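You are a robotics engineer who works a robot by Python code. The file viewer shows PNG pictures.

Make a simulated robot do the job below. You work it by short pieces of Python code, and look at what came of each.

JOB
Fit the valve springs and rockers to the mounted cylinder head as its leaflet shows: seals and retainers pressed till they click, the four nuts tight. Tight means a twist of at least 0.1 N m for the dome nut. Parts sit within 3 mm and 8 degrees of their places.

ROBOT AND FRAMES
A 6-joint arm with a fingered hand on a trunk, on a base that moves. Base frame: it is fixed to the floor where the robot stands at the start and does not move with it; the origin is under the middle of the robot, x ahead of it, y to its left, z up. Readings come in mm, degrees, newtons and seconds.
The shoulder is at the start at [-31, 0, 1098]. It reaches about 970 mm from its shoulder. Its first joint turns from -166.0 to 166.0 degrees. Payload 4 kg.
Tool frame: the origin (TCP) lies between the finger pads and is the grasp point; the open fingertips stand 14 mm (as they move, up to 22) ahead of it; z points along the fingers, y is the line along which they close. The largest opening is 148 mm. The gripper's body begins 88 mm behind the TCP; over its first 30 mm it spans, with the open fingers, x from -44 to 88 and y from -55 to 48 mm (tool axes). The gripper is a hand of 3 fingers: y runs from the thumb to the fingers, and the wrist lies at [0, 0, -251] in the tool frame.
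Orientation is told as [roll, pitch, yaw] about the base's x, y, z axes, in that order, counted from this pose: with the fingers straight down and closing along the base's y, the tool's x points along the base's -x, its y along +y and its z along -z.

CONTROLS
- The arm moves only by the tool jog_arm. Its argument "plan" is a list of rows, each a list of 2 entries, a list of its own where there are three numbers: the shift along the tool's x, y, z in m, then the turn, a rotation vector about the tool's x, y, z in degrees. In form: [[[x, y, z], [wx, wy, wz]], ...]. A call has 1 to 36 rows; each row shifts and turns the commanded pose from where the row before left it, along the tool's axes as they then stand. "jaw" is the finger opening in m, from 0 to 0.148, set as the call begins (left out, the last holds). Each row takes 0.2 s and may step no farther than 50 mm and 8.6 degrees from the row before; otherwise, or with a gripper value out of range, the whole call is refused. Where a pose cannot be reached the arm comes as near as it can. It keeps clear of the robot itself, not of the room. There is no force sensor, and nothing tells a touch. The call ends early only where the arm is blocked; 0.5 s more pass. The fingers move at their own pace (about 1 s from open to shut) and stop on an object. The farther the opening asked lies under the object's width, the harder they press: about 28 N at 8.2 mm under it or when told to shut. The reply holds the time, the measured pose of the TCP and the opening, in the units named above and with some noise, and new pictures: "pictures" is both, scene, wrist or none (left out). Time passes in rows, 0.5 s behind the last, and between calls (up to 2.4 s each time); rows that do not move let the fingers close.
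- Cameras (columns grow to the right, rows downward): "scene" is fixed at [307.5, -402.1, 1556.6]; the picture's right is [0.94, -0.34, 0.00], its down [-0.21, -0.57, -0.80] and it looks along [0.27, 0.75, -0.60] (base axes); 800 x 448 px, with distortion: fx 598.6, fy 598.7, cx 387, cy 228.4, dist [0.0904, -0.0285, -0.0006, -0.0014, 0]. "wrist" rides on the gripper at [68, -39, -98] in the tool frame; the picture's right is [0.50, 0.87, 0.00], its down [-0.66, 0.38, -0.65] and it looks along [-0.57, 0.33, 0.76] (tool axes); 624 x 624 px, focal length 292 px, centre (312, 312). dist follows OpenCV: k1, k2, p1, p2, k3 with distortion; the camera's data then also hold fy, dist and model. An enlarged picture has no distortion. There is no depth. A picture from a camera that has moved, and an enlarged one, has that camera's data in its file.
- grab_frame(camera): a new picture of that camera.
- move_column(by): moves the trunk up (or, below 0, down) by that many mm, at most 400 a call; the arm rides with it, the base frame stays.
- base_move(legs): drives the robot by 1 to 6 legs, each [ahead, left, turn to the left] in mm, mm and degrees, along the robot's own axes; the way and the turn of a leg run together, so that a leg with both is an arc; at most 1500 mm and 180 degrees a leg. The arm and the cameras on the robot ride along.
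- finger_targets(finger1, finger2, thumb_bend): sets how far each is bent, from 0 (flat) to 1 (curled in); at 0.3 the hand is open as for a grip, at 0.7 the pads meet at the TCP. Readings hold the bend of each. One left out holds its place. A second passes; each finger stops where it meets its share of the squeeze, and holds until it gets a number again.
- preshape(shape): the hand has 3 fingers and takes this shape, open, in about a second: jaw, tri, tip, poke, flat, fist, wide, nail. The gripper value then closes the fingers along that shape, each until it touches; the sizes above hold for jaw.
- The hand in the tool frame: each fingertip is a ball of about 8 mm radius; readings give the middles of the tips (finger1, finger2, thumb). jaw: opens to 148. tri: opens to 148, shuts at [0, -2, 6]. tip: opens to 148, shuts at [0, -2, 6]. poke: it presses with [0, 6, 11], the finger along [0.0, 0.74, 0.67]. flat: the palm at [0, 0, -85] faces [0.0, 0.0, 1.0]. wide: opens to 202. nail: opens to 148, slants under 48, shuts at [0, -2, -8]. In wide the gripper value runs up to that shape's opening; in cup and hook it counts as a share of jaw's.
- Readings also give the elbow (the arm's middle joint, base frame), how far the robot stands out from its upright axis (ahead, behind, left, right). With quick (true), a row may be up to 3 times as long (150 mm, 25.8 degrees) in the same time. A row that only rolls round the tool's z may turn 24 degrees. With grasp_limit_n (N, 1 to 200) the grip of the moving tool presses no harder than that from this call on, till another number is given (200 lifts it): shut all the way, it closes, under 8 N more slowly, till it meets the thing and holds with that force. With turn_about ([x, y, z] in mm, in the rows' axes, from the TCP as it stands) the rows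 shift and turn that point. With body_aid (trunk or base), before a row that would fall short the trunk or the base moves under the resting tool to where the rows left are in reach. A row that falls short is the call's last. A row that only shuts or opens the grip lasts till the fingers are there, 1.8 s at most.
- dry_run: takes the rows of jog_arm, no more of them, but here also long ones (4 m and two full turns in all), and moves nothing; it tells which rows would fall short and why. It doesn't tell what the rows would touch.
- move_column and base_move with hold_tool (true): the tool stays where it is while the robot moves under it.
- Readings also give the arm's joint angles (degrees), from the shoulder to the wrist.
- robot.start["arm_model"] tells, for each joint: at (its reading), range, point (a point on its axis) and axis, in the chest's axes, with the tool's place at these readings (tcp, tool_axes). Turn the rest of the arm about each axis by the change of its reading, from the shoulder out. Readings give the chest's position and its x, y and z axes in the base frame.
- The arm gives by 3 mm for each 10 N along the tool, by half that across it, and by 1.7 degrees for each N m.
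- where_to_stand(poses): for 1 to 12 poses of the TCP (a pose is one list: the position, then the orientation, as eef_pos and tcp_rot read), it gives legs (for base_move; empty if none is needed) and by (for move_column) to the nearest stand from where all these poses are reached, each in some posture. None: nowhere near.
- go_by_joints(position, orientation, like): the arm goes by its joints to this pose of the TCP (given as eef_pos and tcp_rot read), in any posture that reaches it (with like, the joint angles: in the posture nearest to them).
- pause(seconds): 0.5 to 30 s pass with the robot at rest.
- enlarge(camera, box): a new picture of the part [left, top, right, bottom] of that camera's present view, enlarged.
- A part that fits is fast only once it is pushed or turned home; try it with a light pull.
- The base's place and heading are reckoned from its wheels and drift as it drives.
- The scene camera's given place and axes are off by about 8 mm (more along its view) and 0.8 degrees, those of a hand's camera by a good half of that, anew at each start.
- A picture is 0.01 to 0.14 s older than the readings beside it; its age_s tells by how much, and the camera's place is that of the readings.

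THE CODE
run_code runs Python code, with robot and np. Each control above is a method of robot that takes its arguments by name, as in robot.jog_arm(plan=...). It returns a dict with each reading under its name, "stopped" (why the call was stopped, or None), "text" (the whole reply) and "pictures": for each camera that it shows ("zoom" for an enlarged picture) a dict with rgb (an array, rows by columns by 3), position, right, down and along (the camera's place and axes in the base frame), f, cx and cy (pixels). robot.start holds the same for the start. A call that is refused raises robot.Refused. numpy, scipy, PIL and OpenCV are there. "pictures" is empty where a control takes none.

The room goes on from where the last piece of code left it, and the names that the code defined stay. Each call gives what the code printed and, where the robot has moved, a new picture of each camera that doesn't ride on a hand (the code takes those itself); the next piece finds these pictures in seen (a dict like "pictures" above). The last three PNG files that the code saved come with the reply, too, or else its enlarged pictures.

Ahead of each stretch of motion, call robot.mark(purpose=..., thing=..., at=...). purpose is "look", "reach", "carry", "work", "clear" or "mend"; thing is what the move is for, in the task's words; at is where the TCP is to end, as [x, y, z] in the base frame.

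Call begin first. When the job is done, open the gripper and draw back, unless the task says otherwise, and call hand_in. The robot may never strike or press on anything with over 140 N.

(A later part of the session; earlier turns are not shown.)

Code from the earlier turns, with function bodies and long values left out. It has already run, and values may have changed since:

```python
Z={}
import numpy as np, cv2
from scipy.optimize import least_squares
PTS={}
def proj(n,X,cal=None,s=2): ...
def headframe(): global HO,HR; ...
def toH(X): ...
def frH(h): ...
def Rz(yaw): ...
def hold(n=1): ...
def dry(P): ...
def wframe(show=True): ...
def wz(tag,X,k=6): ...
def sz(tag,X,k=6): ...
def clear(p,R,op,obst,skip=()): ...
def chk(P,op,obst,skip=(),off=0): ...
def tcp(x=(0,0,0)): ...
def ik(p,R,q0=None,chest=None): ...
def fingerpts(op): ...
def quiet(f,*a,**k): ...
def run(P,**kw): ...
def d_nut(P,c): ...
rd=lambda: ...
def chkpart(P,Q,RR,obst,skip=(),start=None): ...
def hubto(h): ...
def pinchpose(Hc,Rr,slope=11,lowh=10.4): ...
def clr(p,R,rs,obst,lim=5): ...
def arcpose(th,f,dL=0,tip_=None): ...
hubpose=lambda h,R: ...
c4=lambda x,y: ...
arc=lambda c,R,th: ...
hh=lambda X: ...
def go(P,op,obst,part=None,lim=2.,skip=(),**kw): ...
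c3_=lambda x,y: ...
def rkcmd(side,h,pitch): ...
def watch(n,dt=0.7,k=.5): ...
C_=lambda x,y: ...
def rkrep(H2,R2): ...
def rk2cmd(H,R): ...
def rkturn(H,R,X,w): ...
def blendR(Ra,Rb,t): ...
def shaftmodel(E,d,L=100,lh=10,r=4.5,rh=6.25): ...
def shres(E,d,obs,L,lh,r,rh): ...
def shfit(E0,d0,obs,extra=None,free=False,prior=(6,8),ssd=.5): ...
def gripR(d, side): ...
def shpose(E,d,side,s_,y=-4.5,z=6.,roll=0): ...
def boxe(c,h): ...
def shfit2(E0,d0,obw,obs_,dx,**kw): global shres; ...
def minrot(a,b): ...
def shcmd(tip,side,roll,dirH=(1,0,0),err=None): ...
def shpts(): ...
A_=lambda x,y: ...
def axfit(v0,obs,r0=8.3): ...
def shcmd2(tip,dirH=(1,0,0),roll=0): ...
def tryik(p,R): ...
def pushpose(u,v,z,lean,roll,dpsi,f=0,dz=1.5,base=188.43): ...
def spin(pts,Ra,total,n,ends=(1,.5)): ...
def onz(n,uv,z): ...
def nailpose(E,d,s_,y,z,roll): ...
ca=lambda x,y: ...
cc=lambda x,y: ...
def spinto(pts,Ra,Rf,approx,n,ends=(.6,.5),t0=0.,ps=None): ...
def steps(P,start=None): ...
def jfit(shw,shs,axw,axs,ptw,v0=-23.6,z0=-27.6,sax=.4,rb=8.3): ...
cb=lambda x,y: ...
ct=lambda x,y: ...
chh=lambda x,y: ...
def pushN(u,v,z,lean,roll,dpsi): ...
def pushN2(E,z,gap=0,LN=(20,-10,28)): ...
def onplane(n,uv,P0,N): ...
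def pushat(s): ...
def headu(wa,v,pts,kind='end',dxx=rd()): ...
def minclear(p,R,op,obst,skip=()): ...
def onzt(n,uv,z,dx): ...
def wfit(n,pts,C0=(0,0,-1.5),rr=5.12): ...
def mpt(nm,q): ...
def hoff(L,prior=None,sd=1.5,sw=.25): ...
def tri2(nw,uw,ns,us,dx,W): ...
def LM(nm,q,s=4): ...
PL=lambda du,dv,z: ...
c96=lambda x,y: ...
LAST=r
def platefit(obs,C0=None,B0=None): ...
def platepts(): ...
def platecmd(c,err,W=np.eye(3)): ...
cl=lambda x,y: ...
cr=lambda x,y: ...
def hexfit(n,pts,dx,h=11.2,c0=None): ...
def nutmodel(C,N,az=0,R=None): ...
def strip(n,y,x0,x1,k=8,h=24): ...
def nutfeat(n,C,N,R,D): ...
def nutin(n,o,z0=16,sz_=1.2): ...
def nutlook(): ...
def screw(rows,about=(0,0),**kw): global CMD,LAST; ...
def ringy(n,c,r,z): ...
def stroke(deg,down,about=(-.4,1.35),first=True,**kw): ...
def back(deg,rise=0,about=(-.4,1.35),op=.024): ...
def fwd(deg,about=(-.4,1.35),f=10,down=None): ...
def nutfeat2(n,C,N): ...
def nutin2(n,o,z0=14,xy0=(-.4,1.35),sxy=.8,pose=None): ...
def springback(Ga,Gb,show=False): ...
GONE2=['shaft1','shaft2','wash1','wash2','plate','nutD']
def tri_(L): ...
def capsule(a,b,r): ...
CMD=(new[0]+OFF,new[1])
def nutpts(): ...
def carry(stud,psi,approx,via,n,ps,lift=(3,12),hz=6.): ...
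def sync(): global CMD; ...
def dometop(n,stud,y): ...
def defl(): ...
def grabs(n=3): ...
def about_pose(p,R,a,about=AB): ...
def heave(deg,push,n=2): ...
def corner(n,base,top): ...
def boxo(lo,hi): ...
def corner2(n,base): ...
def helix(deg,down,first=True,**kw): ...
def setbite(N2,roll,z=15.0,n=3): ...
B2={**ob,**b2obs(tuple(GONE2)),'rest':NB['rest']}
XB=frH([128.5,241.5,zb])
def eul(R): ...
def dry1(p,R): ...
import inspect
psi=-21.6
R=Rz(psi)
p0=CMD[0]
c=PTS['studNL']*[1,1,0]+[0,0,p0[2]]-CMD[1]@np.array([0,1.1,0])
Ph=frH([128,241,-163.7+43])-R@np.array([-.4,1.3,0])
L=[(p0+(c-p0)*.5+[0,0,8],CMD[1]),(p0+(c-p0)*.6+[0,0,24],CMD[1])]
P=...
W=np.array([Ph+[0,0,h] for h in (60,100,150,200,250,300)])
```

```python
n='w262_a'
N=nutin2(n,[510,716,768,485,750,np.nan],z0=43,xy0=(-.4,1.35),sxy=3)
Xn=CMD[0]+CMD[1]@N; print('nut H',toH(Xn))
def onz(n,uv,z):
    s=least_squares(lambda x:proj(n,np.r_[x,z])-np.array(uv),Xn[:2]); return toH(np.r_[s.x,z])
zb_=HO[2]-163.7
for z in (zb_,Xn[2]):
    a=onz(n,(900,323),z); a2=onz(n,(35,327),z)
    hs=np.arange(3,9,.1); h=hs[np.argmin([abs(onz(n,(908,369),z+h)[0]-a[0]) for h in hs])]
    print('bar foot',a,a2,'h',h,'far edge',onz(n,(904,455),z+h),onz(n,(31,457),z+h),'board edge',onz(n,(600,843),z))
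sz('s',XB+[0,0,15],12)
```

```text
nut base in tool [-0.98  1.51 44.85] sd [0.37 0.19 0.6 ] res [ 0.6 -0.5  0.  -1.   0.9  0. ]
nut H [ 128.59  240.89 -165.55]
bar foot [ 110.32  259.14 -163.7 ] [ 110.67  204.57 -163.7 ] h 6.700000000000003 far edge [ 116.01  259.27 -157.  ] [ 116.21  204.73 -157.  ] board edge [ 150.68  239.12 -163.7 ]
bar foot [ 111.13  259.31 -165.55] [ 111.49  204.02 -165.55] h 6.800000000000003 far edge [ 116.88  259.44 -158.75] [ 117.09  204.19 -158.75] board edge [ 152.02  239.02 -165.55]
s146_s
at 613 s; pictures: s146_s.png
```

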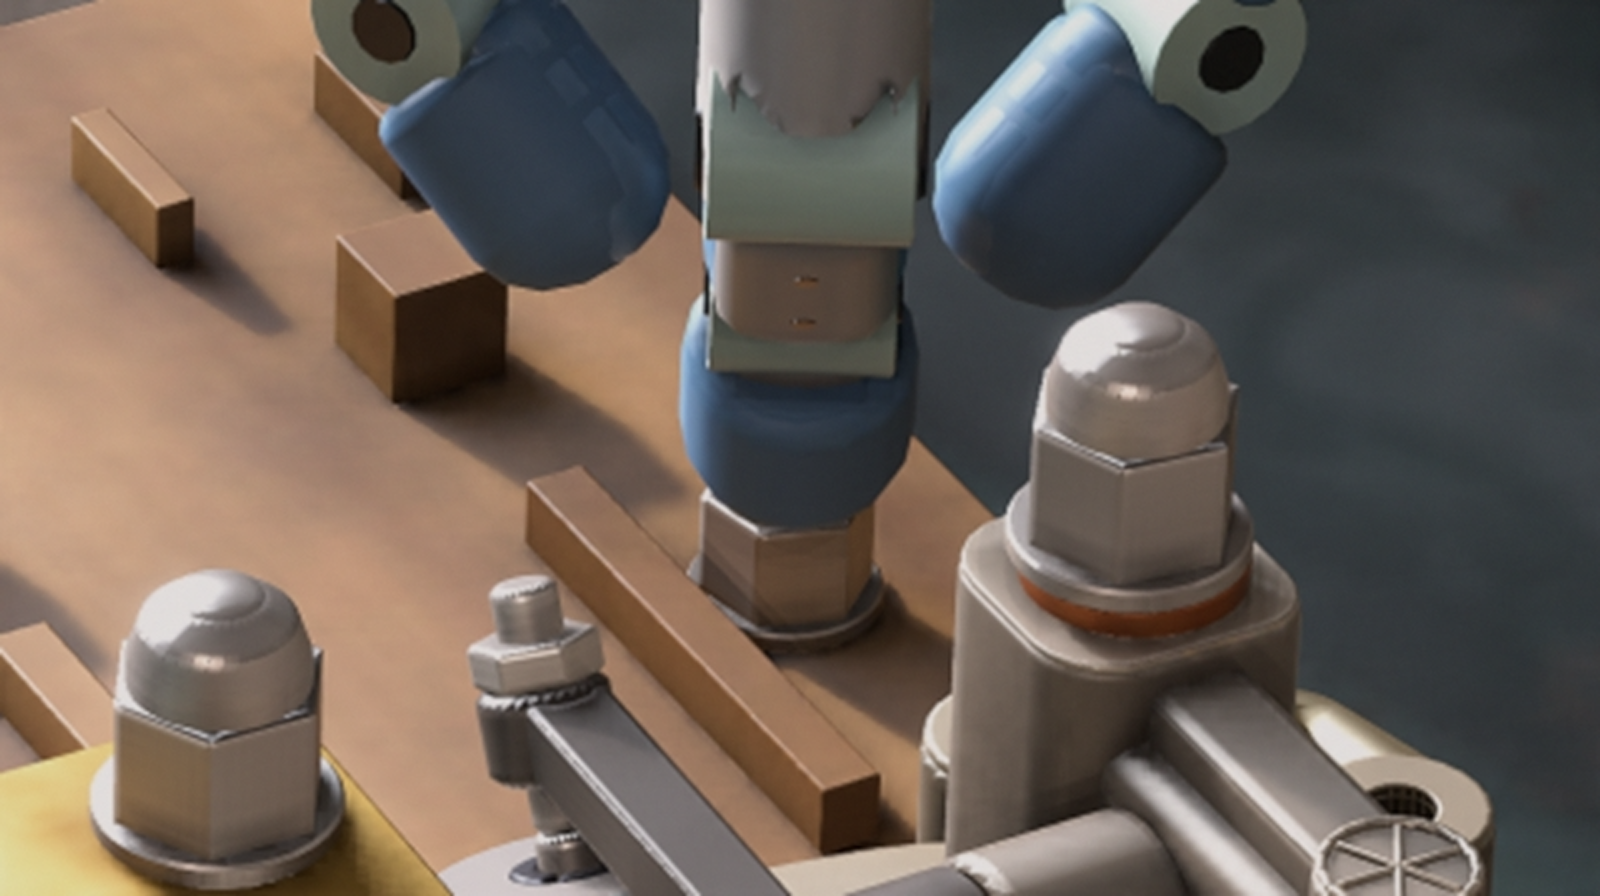

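```python
R=CMD[1]
tgt=Xn-R@np.array([-.4,1.3,21.6])
robot.mark(purpose='reach',thing='fourth dome nut',at=tgt.round(0).tolist())
p0=CMD[0]
run([(p0+(tgt-p0)*np.array([a,a,b]),R) for a,b in ((.6,.3),(1,.62),(1,.88),(1,1))],jaw=.021)
print(rd()@HR); sync()
wframe(False); wz('a',tcp([0,0,16]),5); sz('s',XB+[0,0,15],12)
```

```text
t 614.1 pos [716.3 587.7 841.7] rot [-0.2, 0.0, -21.8] grip 21.0 | meas-cmd (tool) [ 1.07 -1.15 -2.34] [0.2  0.03 0.25] stopped None
[-0.37  0.39  2.54]
   drift [-0.1   0.07  0.01] CMD [ 127.49  240.04 -143.94]
frame w263
s147_s
at 614 s; pictures: scene, w263_a.png, s147_s.png
```

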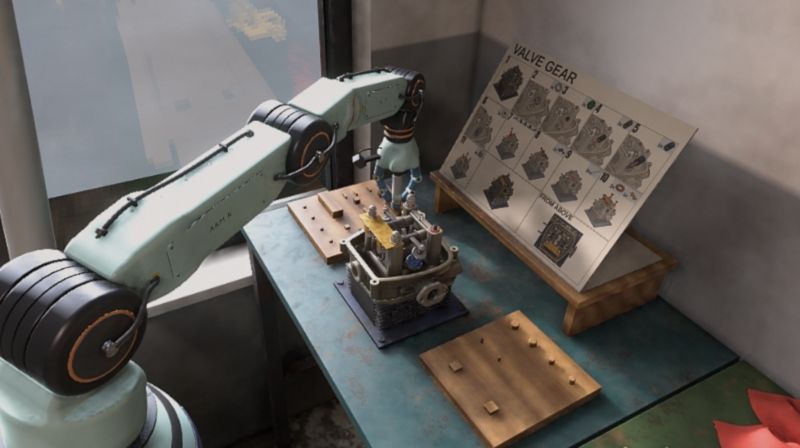

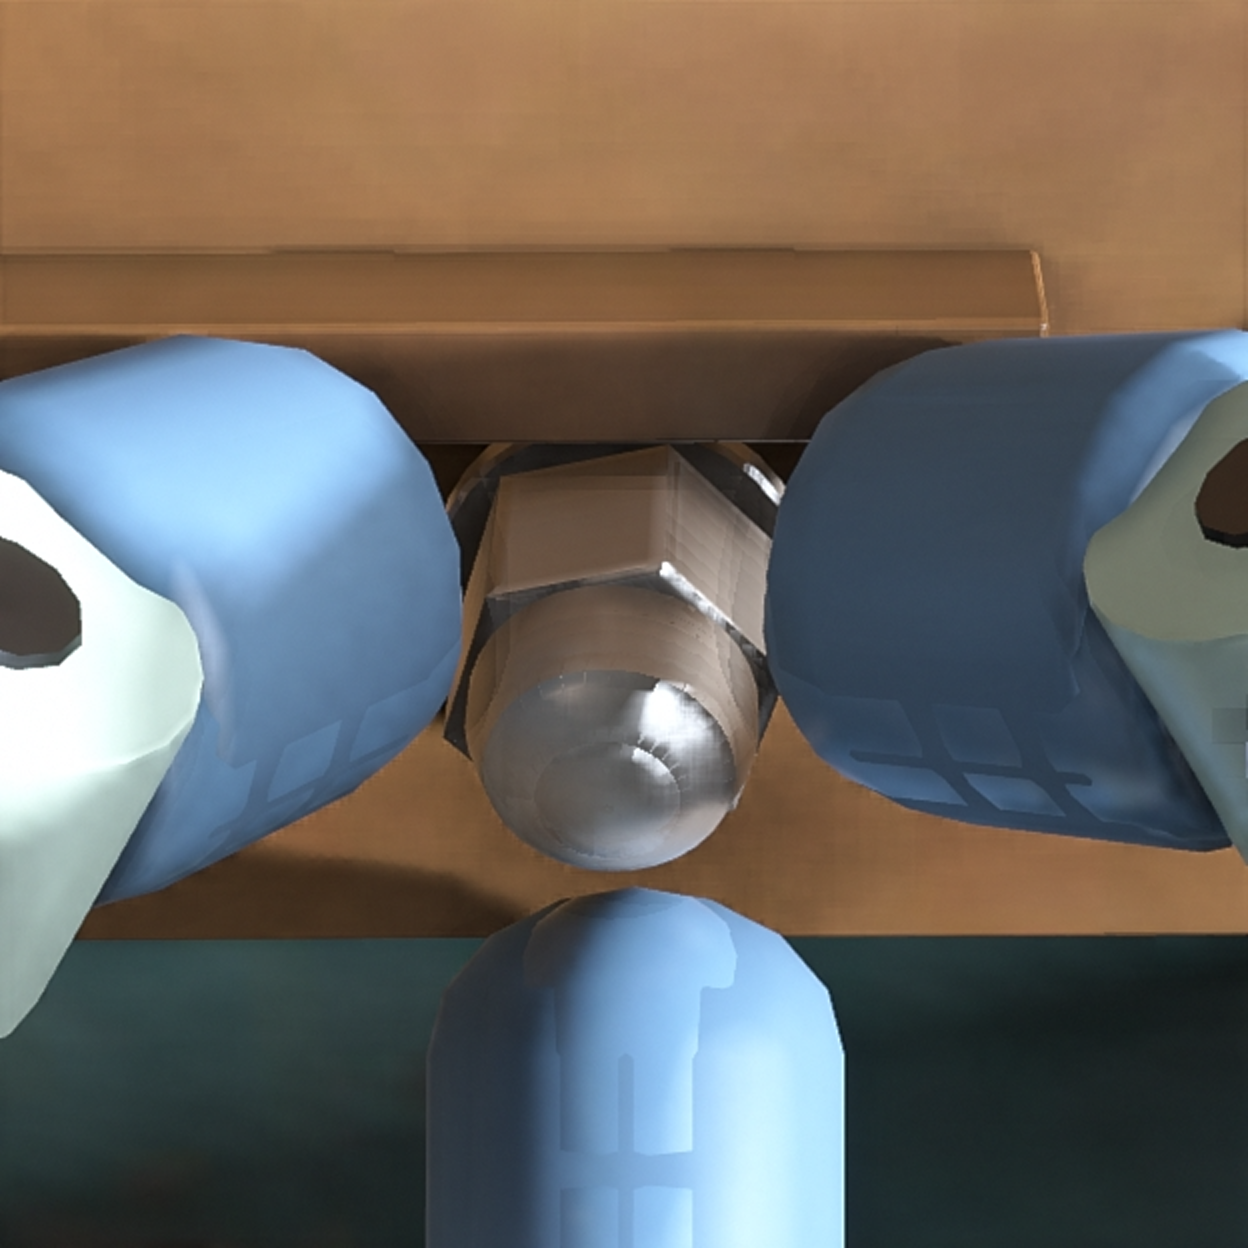

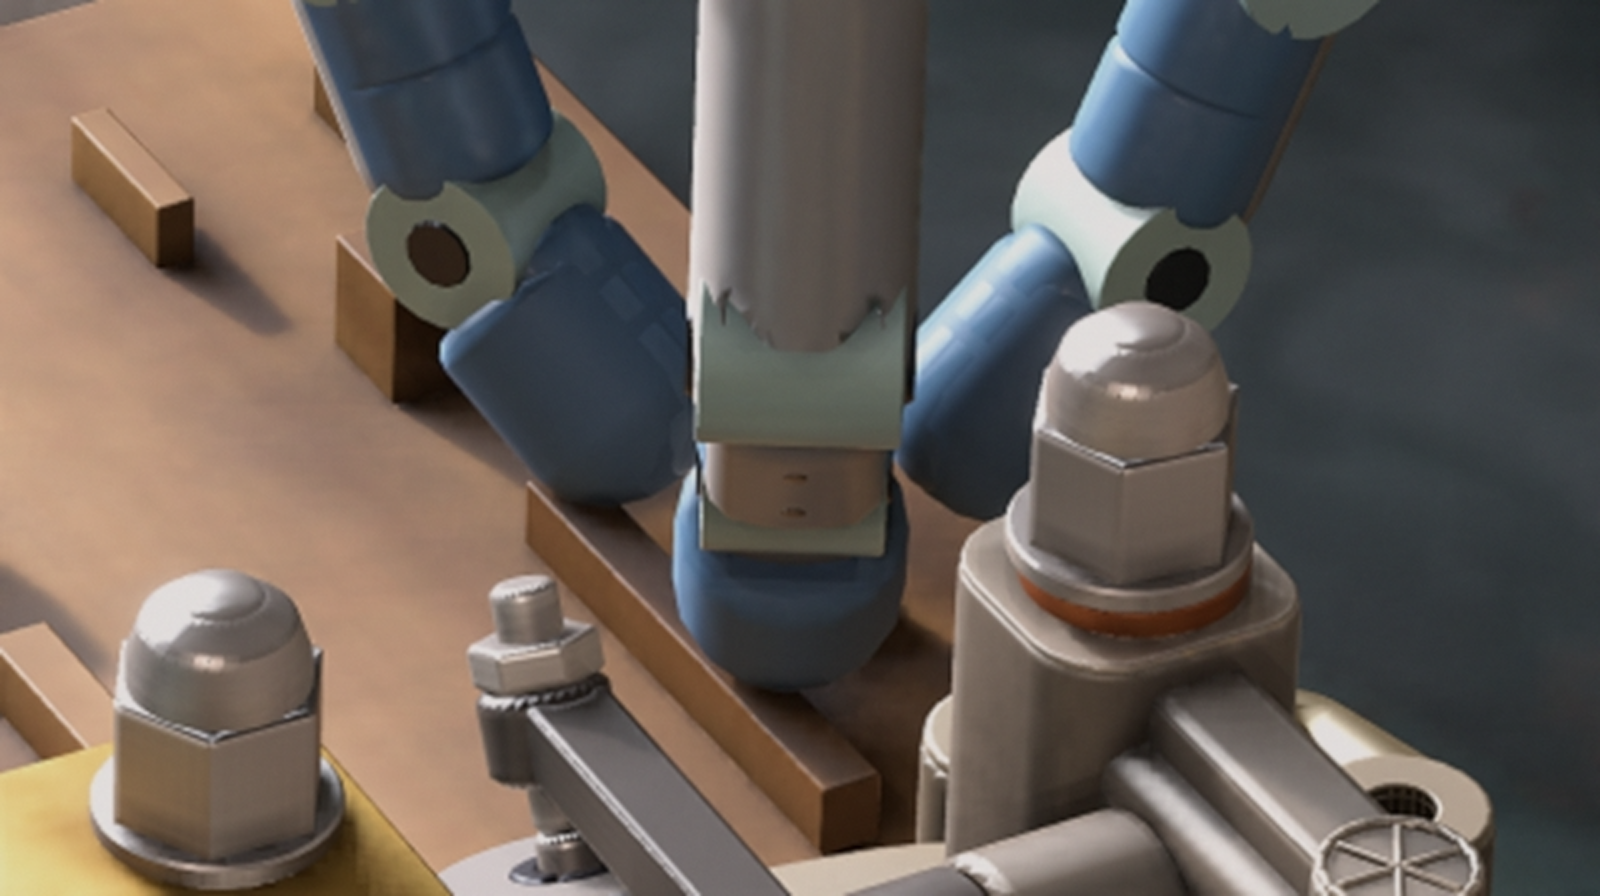

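```python
r=robot.grab_frame(camera='wrist'); print(r.get('eef_pos'),r.get('tcp_rot'),r.get('fingertips'), LAST['fingertips'], LAST['joint angles'])
n='w263_a'
N=nutin2(n,[467,759,870,np.nan,np.nan,np.nan],z0=22,xy0=(-.4,1.35),sxy=2)
N_=nutin(n,[467,759,870,np.nan,np.nan,np.nan],z0=22,sz_=3)
# bar heights seen
def onz(n,uv,z):
    s=least_squares(lambda x:proj(n,np.r_[x,z])-np.array(uv),Xn[:2]); return toH(np.r_[s.x,z])
for dz in (0,-1,-2,-3):
    z=Xn[2]+dz
    print(dz,onz(n,(1033,250),z).round(1),onz(n,(1047,328),z+6.8).round(1),onz(n,(600,441),z+6.8).round(1),onz(n,(950,936),z).round(1))
print(toH(np.array(Z[n]['position'])) if 'position' in Z[n] else Z[n].keys(), toH(CMD[0]+CMD[1]@np.array([68,-39,-98.])))
```

```text
None None None [[13.6, 8.5, 4.4], [-15.3, 9.1, 6.2], [-0.4, -16.5, 5.1]] [-39.5, 71.2, 0.0, 25.5, -5.8, 76.6, -27.4]
nut base in tool [-0.59  0.02 21.44] sd [0.4  0.2  0.54] res [ 0.1 -0.1 -0.   0.   0.   0. ]
nut base in tool [-0.41 -0.04 21.24] tilt [-0.2 -0.1] sd [0.48 0.33 0.54 1.43 1.44] res [-0.1  0.1 -0.   0.   0.   0. ]
0 [ 111.1  258.7 -165.5] [ 111.3  258.8 -158.7] [ 116.9  239.3 -158.7] [ 151.7  256.7 -165.5]
-1 [ 111.6  258.8 -166.5] [ 111.8  259.  -159.7] [ 117.5  239.2 -159.7] [ 152.6  256.8 -166.5]
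-2 [ 112.1  258.9 -167.5] [ 112.4  259.1 -160.7] [ 118.1  239.2 -160.7] [ 153.4  256.9 -167.5]
-3 [ 112.6  259.  -168.5] [ 112.9  259.2 -161.7] [ 118.7  239.1 -161.7] [ 154.3  257.  -168.5]
[ 49.07 240.28 -45.96] [ 49.07 240.28 -45.96]
at 614 s; pictures: none, as the robot has not moved
```

```python
p,R=CMD
q=p+[0,0,1.0]+R@np.array([0,-.8,0])
robot.mark(purpose='reach',thing='fourth dome nut',at=q.round(0).tolist())
run([(q,R)]*4,jaw=0,grasp_limit_n=2)
print(rd()@HR,LAST['fingertips'],LAST['grip_width'])
wframe(False); wz('a',tcp([0,0,16]),5)
```

```text
t 615.2 pos [715.3 586.7 841.1] rot [-0.3, 0.0, -21.8] grip 10.5 | meas-cmd (tool) [ 1.52 -1.66 -0.73] [0.28 0.03 0.25] stopped None
[-1.01  0.17  0.93] [[11.6, 4.9, 6.4], [-10.1, 5.5, 6.2], [0.3, -13.2, 4.7]] 10.5
frame w264
at 615 s; pictures: scene, w264_a.png
```

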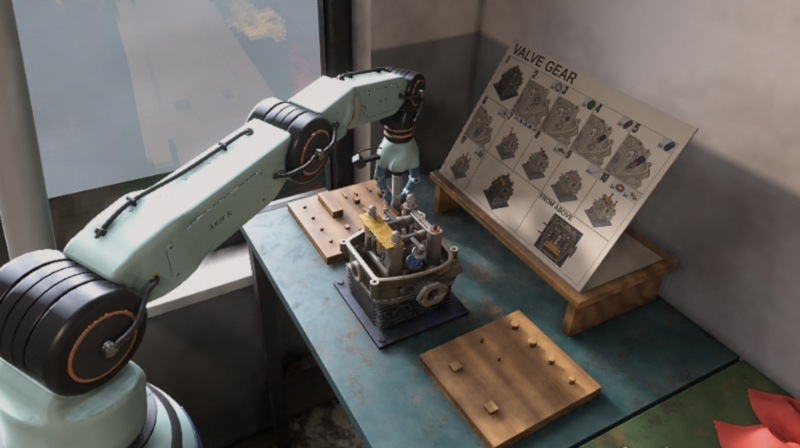

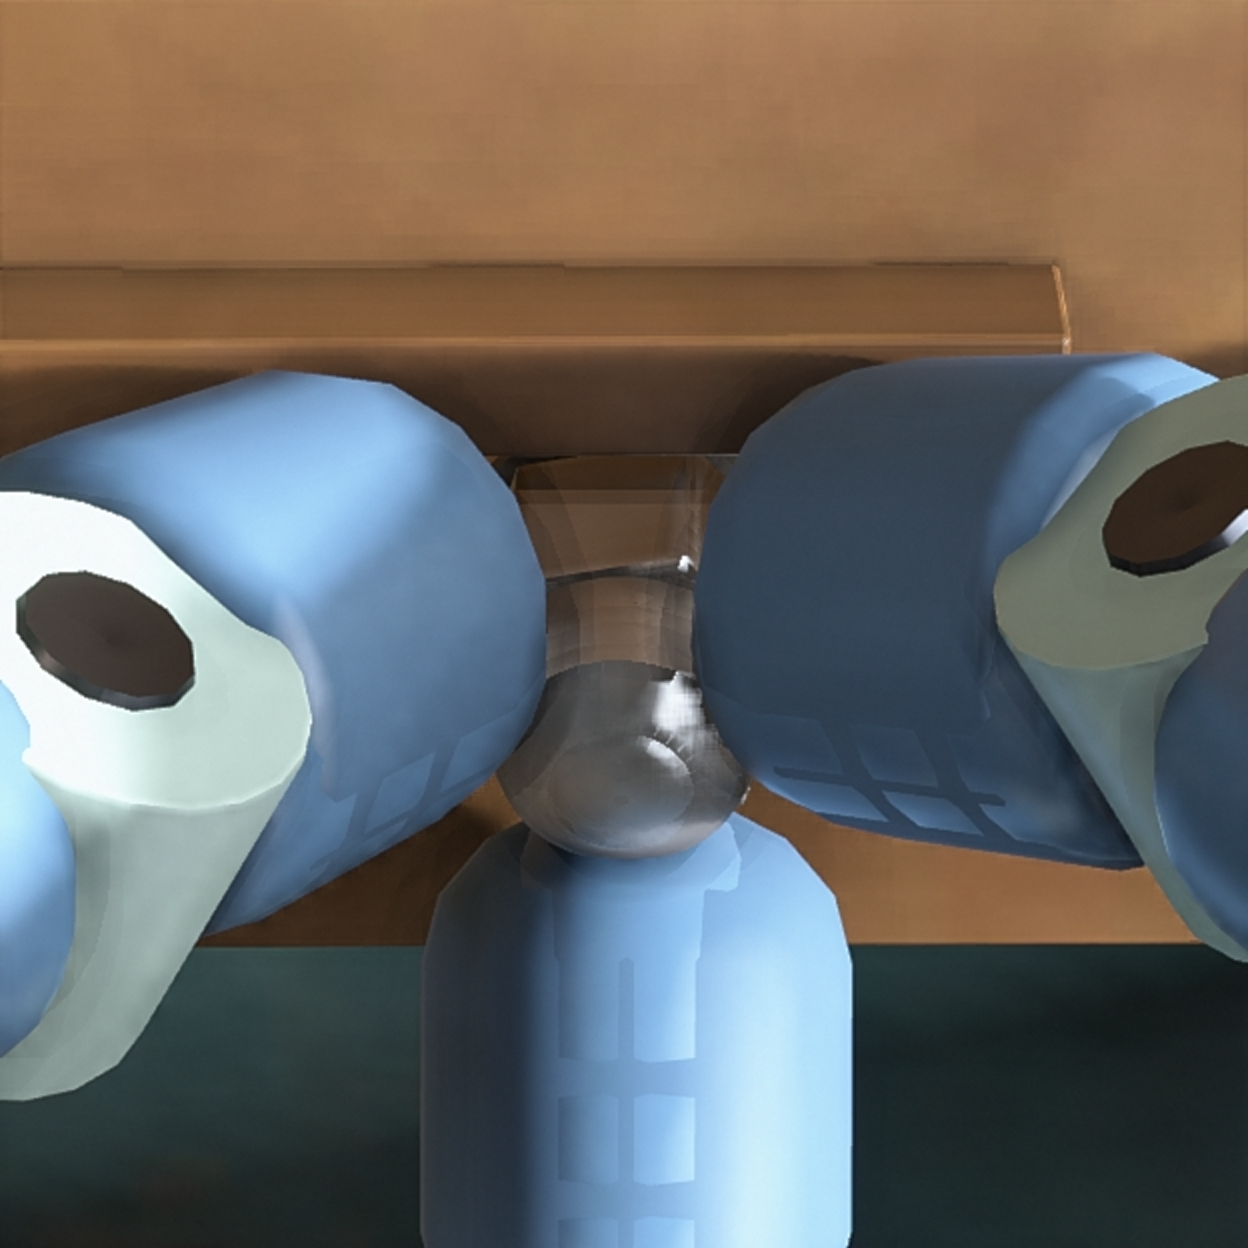

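```python
p,R=CMD
d=HR@np.array([10.3,-8,.2])
robot.mark(purpose='work',thing='fourth dome nut',at=(p+d).round(0).tolist())
run([(p+d*a,R) for a in (.15,.42,.72,.92,1)])
print(rd()@HR,LAST['fingertips'],LAST['grip_width']); sync()
wframe(False); wz('a',tcp([0,0,16]),5); sz('s',XB+[8,-6,15],12)
```

```text
t 616.6 pos [726.8 580.1 840.8] rot [-0.3, 0.0, -21.8] grip 9.7 | meas-cmd (tool) [ 1.32 -1.79 -0.23] [0.28 0.03 0.25] stopped None
[-0.9  -0.05  0.43] [[11.6, 4.9, 6.4], [-10.1, 5.5, 6.2], [0.1, -12.9, 6.6]] 9.7
   drift [0.05 0.02 0.05] CMD [ 137.44  231.36 -142.68]
frame w265
s148_s
at 617 s; pictures: scene, w265_a.png, s148_s.png
```

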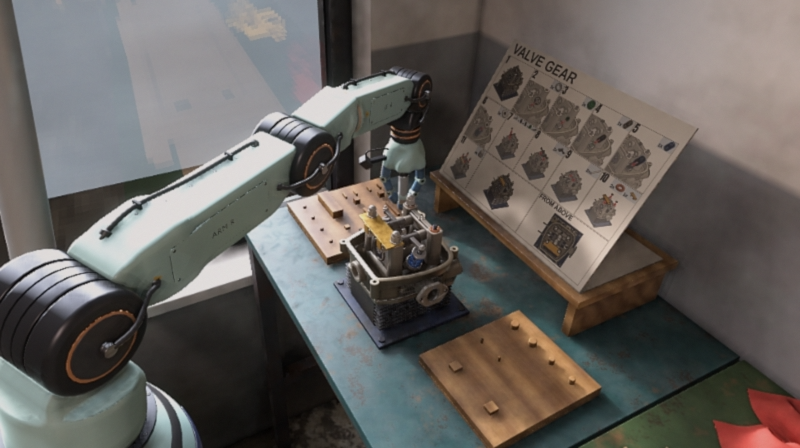

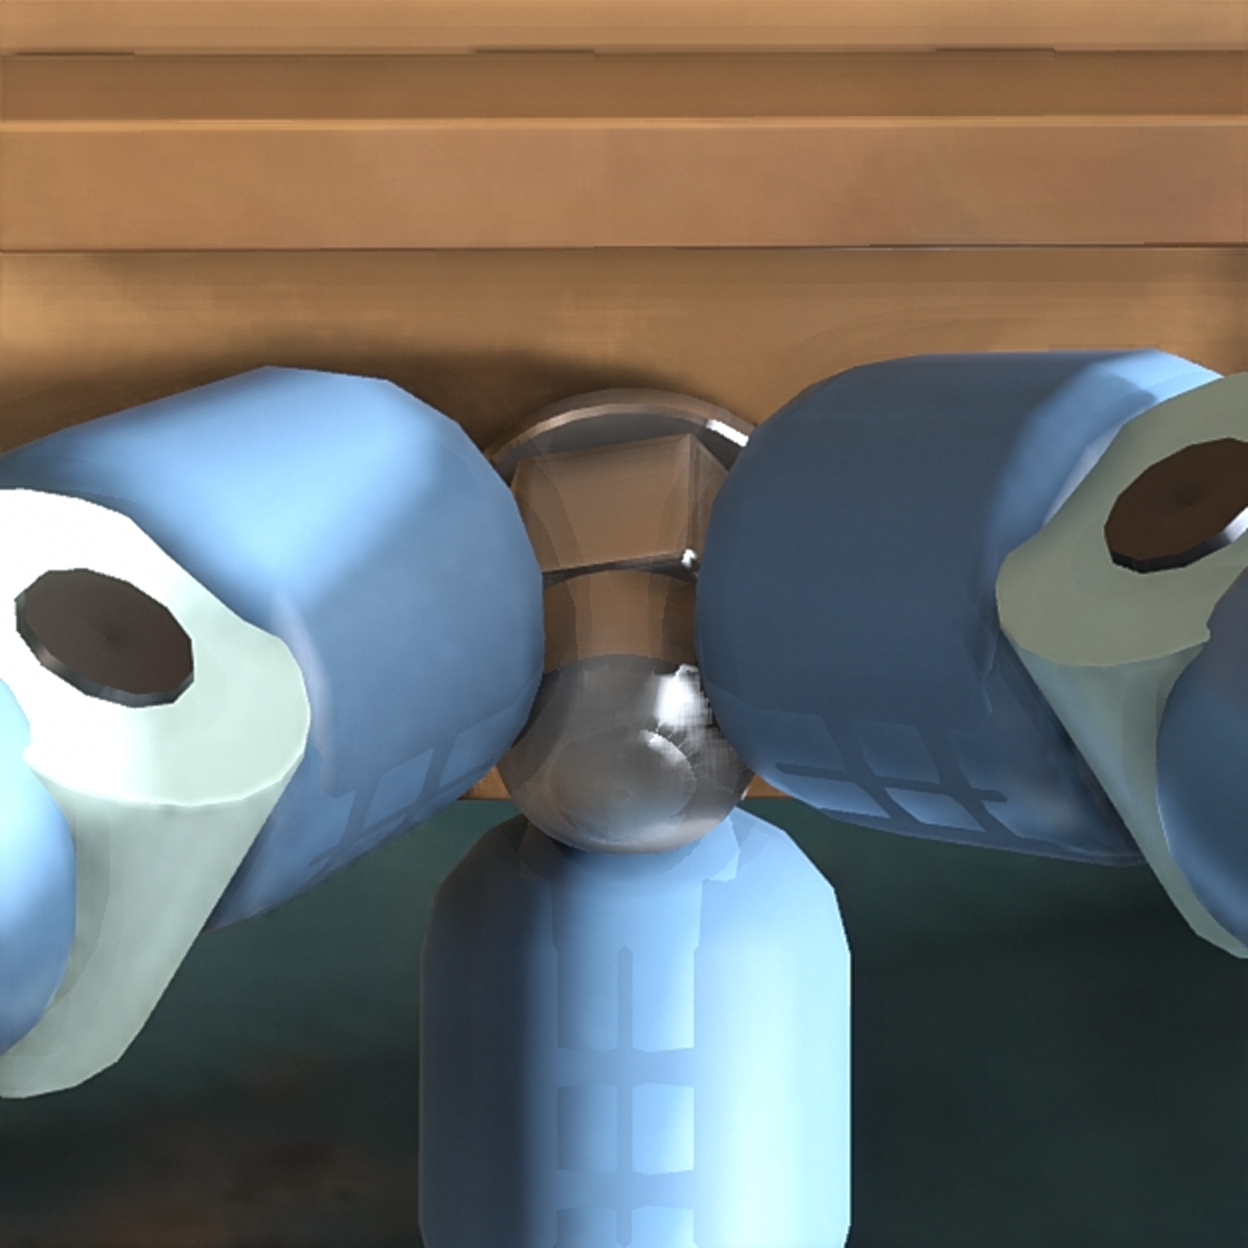

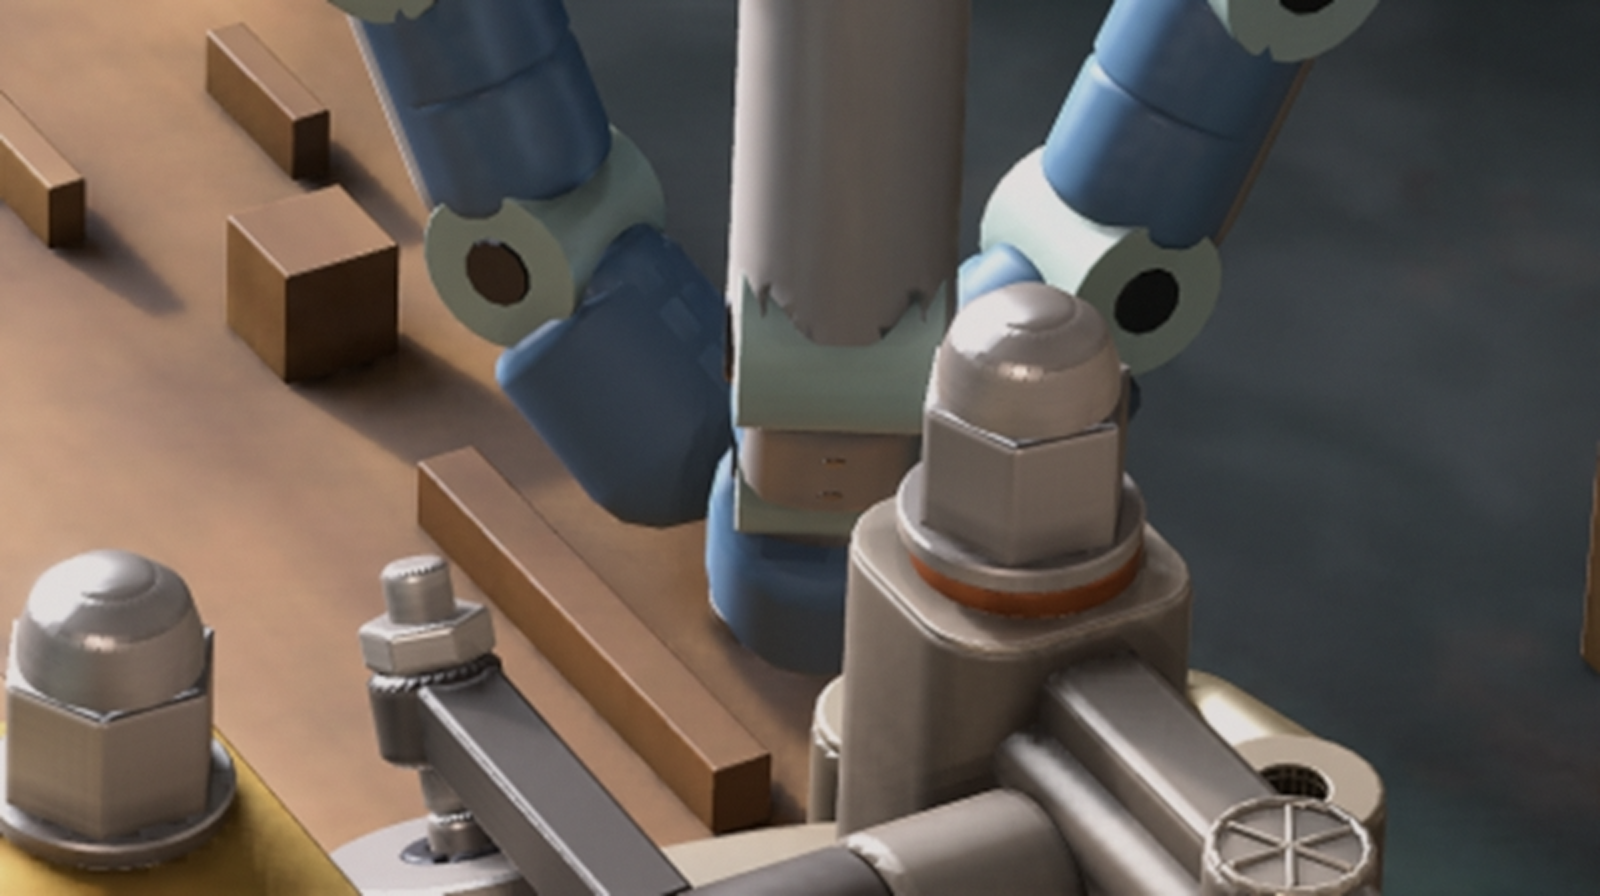

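```python
n='w265_a'
N=nutin(n,[481,772,852,565,446,389],z0=21.8,sz_=1.0)
Xn=CMD[0]+CMD[1]@N; print(toH(Xn))
print(onz(n,(600,248),Xn[2]+6.8),onz(n,(480,799),Xn[2]))
p,R=CMD
tgt=Xn-R@np.array([-.4,1.0,15.4])
print((tgt-p)@HR)
robot.mark(purpose='reach',thing='fourth dome nut',at=tgt.round(0).tolist())
assert abs(N[2]-22)<1.6
run([(p,R),(p+(tgt-p)*[.5,.5,.1],R),(p+(tgt-p)*[1,1,.6],R),(tgt,R)],jaw=.022,grasp_limit_n=10)
print(rd()@HR,LAST['fingertips'],LAST['grip_width']); sync()
wframe(False); wz('a',tcp([0,0,14]),5)
```

```text
nut base in tool [-0.17  0.37 22.64] tilt [-0.7  0.7] sd [0.24 0.27 0.34 0.8  1.26] res [ 0.6 -0.6  0.9 -0.6 -0.2 -0.1]
[ 137.78  231.6  -165.33]
[ 117.97  230.91 -158.53] [ 153.09  223.13 -165.33]
[-0.51 -0.43 -7.25]
t 618.4 pos [727.6 578.8 833.9] rot [-0.2, 0.0, -21.8] grip 22.8 | meas-cmd (tool) [-0.1  -2.11 -0.52] [0.21 0.03 0.25] stopped None
[ 0.17 -1.04  0.72] [[16.2, 9.0, 5.4], [-16.9, 10.6, 6.5], [-0.8, -19.2, 5.3]] 22.8
   drift [ 0.   -0.14  0.06] CMD [ 136.93  230.79 -149.87]
frame w266
at 618 s; pictures: scene, w266_a.png
```

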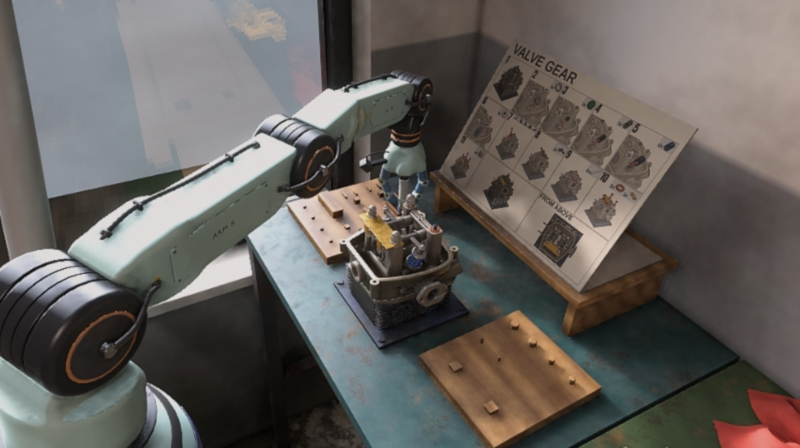

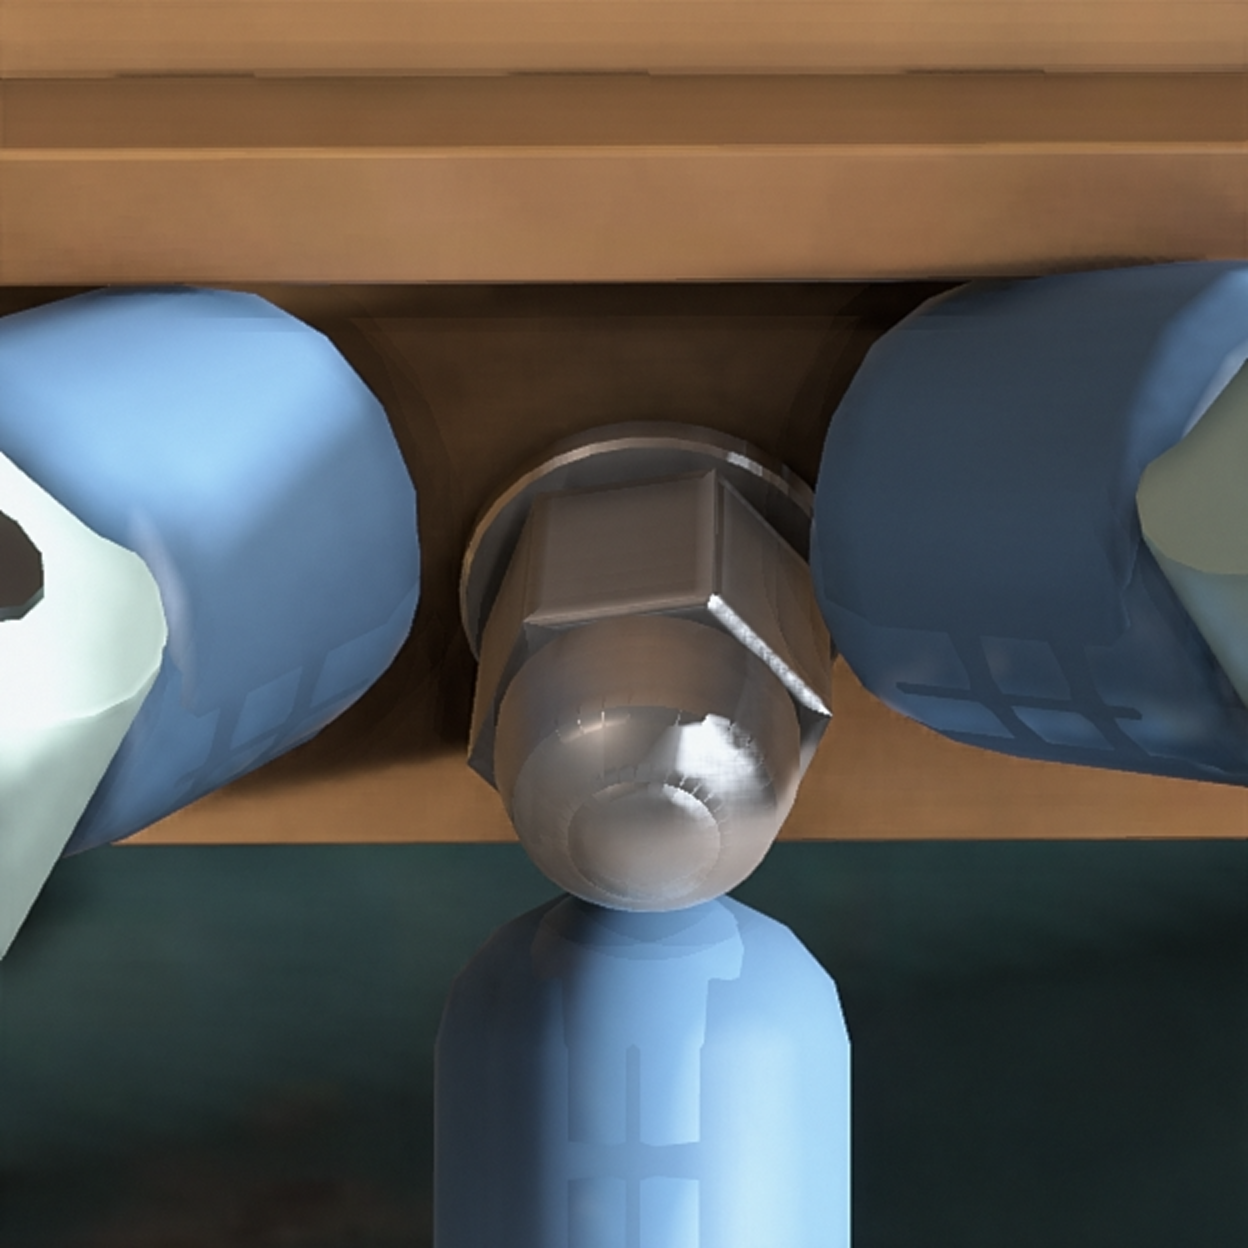

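```python
N=nutin('w266_a',[495,801,912,608,486,420],z0=15.5,sz_=1.0)
assert 14<N[2]<16.8
run(hold(3),jaw=0,grasp_limit_n=10)
print(rd()@HR,LAST['fingertips'],LAST['grip_width'])
wframe(False); wz('a',tcp([0,0,14]),5)
```

```text
nut base in tool [ 1.66  0.58 14.79] tilt [0.4 0.6] sd [0.23 0.27 0.3  0.79 1.26] res [ 0.1 -0.1 -0.1  0.1 -2.6  2.6]
t 619.5 pos [729.3 579.1 834.3] rot [-0.1, -0.1, -21.8] grip 10.3 | meas-cmd (tool) [-1.5  -1.08 -0.86] [ 0.11 -0.07  0.24] stopped None
[ 1.89 -0.85  1.06] [[11.0, 6.1, 5.6], [-11.9, 7.4, 6.3], [-0.7, -11.6, 5.0]] 10.3
frame w267
at 619 s; pictures: scene, w267_a.png
```

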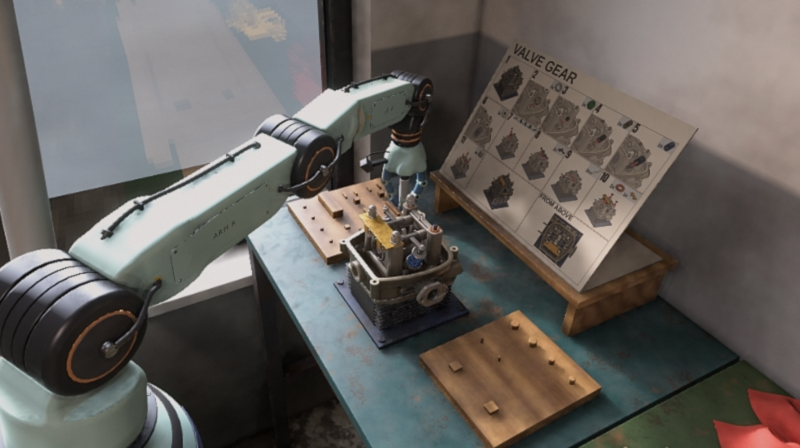

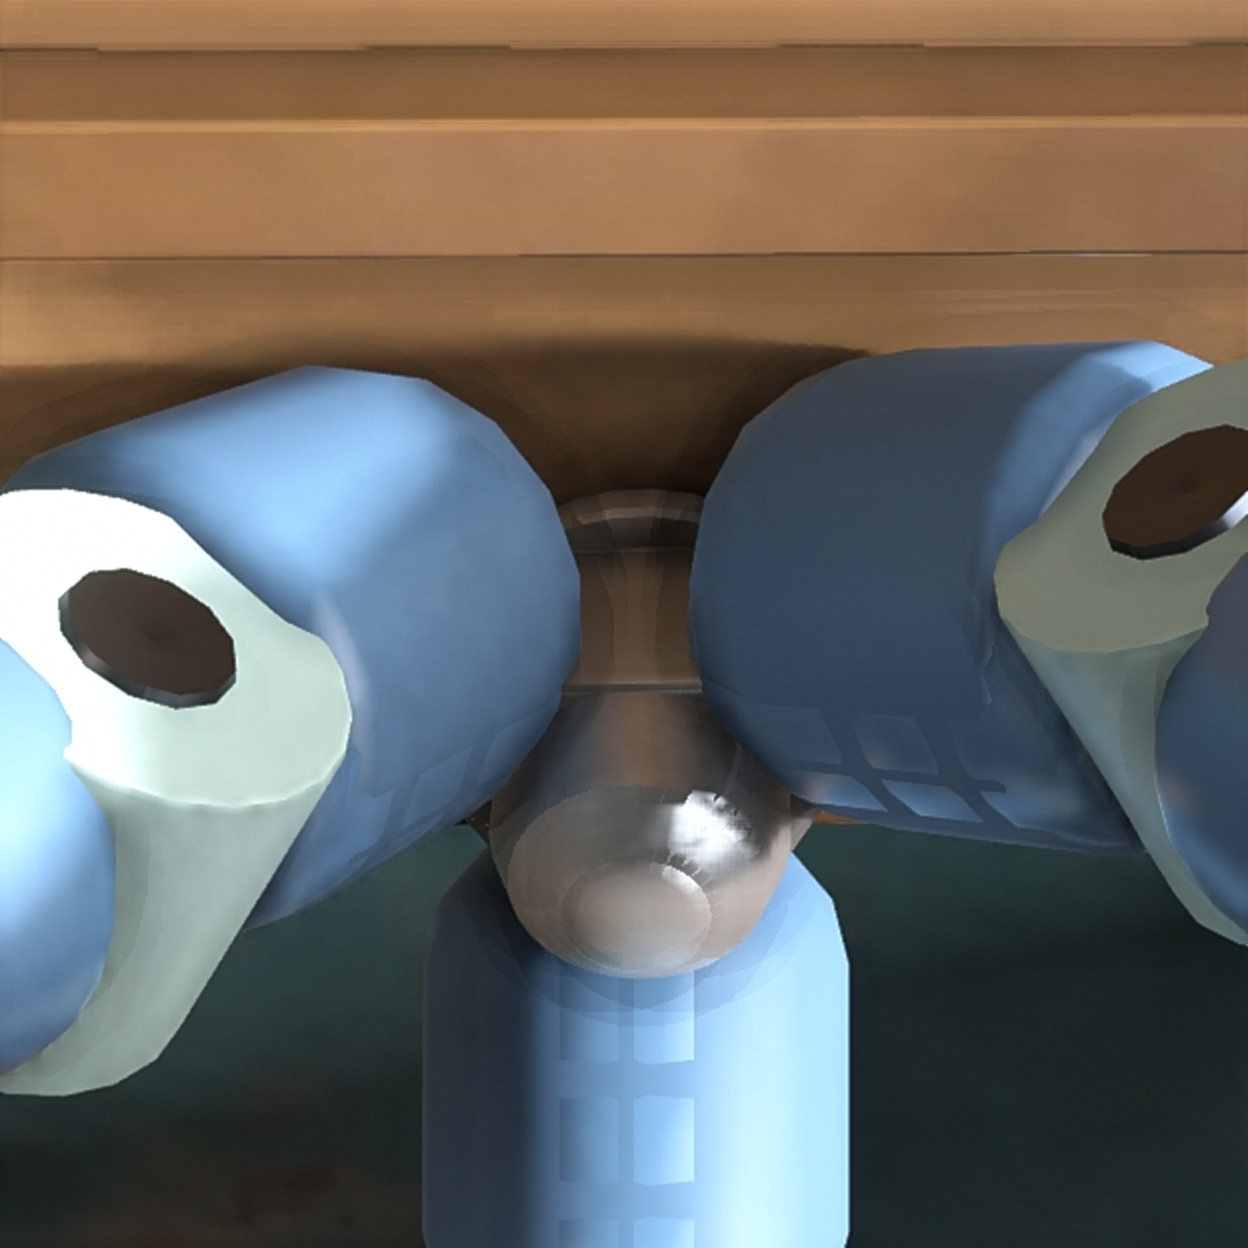

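```python
N=nutin('w267_a',[490,791,978,685,550,490],z0=14.5,sz_=1.0)
if 'nutB' not in GONE2: GONE2.append('nutB')
B2.pop('nutB',None)
sync()
P=carry('studFR',98,-120,[[112,190,-35],[84,100,36],[52,0,40]],19,[0,.27,.55,.8,1],lift=(3,12,30))
e=HR@np.array([-.5,1.3,-1.5])
P=[(q+e*max(0,(i-8)/(len(P)-9)),R_) for i,(q,R_) in enumerate(P)]
for q in P: print(toH(q[0]).round(0),end=' ')
print()
chk(P[1:],10,B2,('board2',)); print(chkpart(P[1:],*nutpts(),B2,('board2',),start=P[0]))
print(ik(*P[-1]), quiet(dry,P)['text'])
```

```text
nut base in tool [-0.94  1.71 14.04] tilt [-1.5  1.3] sd [0.24 0.27 0.29 0.8  1.26] res [-0.5  0.4 -0.  -0.2 -0.2  0.4]
   drift [ 0.05  0.   -0.01] CMD [ 136.98  230.79 -149.88]
[ 137.  231. -147.] [ 137.  231. -138.] [ 137.  231. -120.] [ 133.  227. -106.] [128. 221. -88.] [123. 213. -71.] [118. 204. -54.] [113. 192. -37.] [108. 178. -21.] [103. 163.  -5.] [ 97. 145.  11.] [ 92. 126.  24.] [ 86. 106.  33.] [79. 84. 40.] [71. 61. 43.] [64. 38. 43.] [57. 16. 41.] [51. -2. 38.] [ 46. -17.  34.] [ 42. -28.  29.] [ 39. -36.  22.] [ 38. -39.  19.] 
rows 21 least clearance (6.1, 'bar2:f0.0', 0)
part clearance (6.1, 'studFR', 20)
6.1
(array([ -19.2,   21.4,    0. ,   91.8,   -3.4,   58.4, -167. ]), 0.0) every row is in reach
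fingertips at the last pose, as now bent (base frame): [[664.0, 286.0, 997.0], [660.0, 309.0, 996.0], [680.0, 300.0, 997.0]]
at 619 s; pictures: scene
```

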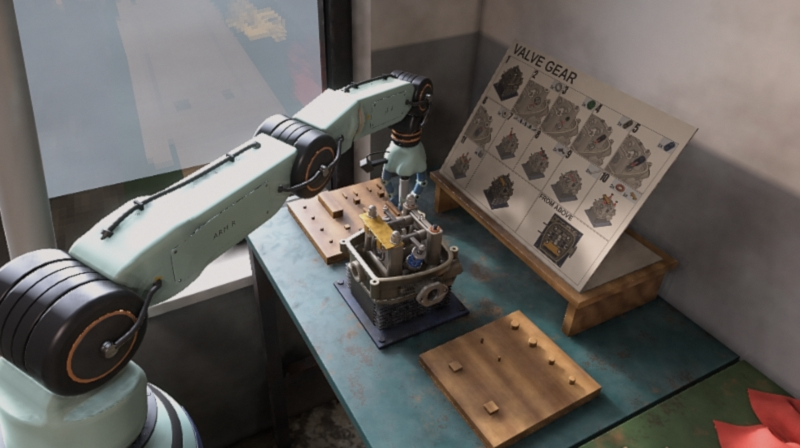

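```python
assert chk(P,10,{k:B2[k] for k in ('leaflet','stand','wall','fitFL')},())>10
robot.mark(purpose='carry',thing='fourth dome nut',at=P[-1][0].round(0).tolist())
run(P)
print(rd()@HR,LAST['fingertips'],LAST['grip_width'],LAST['joint angles']); sync()
wframe(True); wz('a',tcp([0,0,14]),5); sz('s',PTS['studFR']+[0,0,8],12)
```

```text
rows 22 least clearance (20.4, 'fitFL:f0.0', 15)
t 624.2 pos [ 669.8  299.3 1000.8] rot [0.1, -0.1, 97.9] grip 10.4 | meas-cmd (tool) [-0.27  0.12  1.12] [-0.1 -0.1  0.1] stopped None
[ 1.01  1.11 -0.92] [[11.0, 6.1, 5.6], [-10.4, 7.3, 6.4], [-0.5, -12.3, 4.8]] 10.4 [-19.0, 21.5, 0.0, 91.7, -3.3, 58.4, -167.2]
   drift [-0.2   0.02 -0.17] CMD [ 37.74 -39.21  18.45]
frame w268
s149_s
at 624 s; pictures: scene, w268.png, w268_a.png, s149_s.png
```

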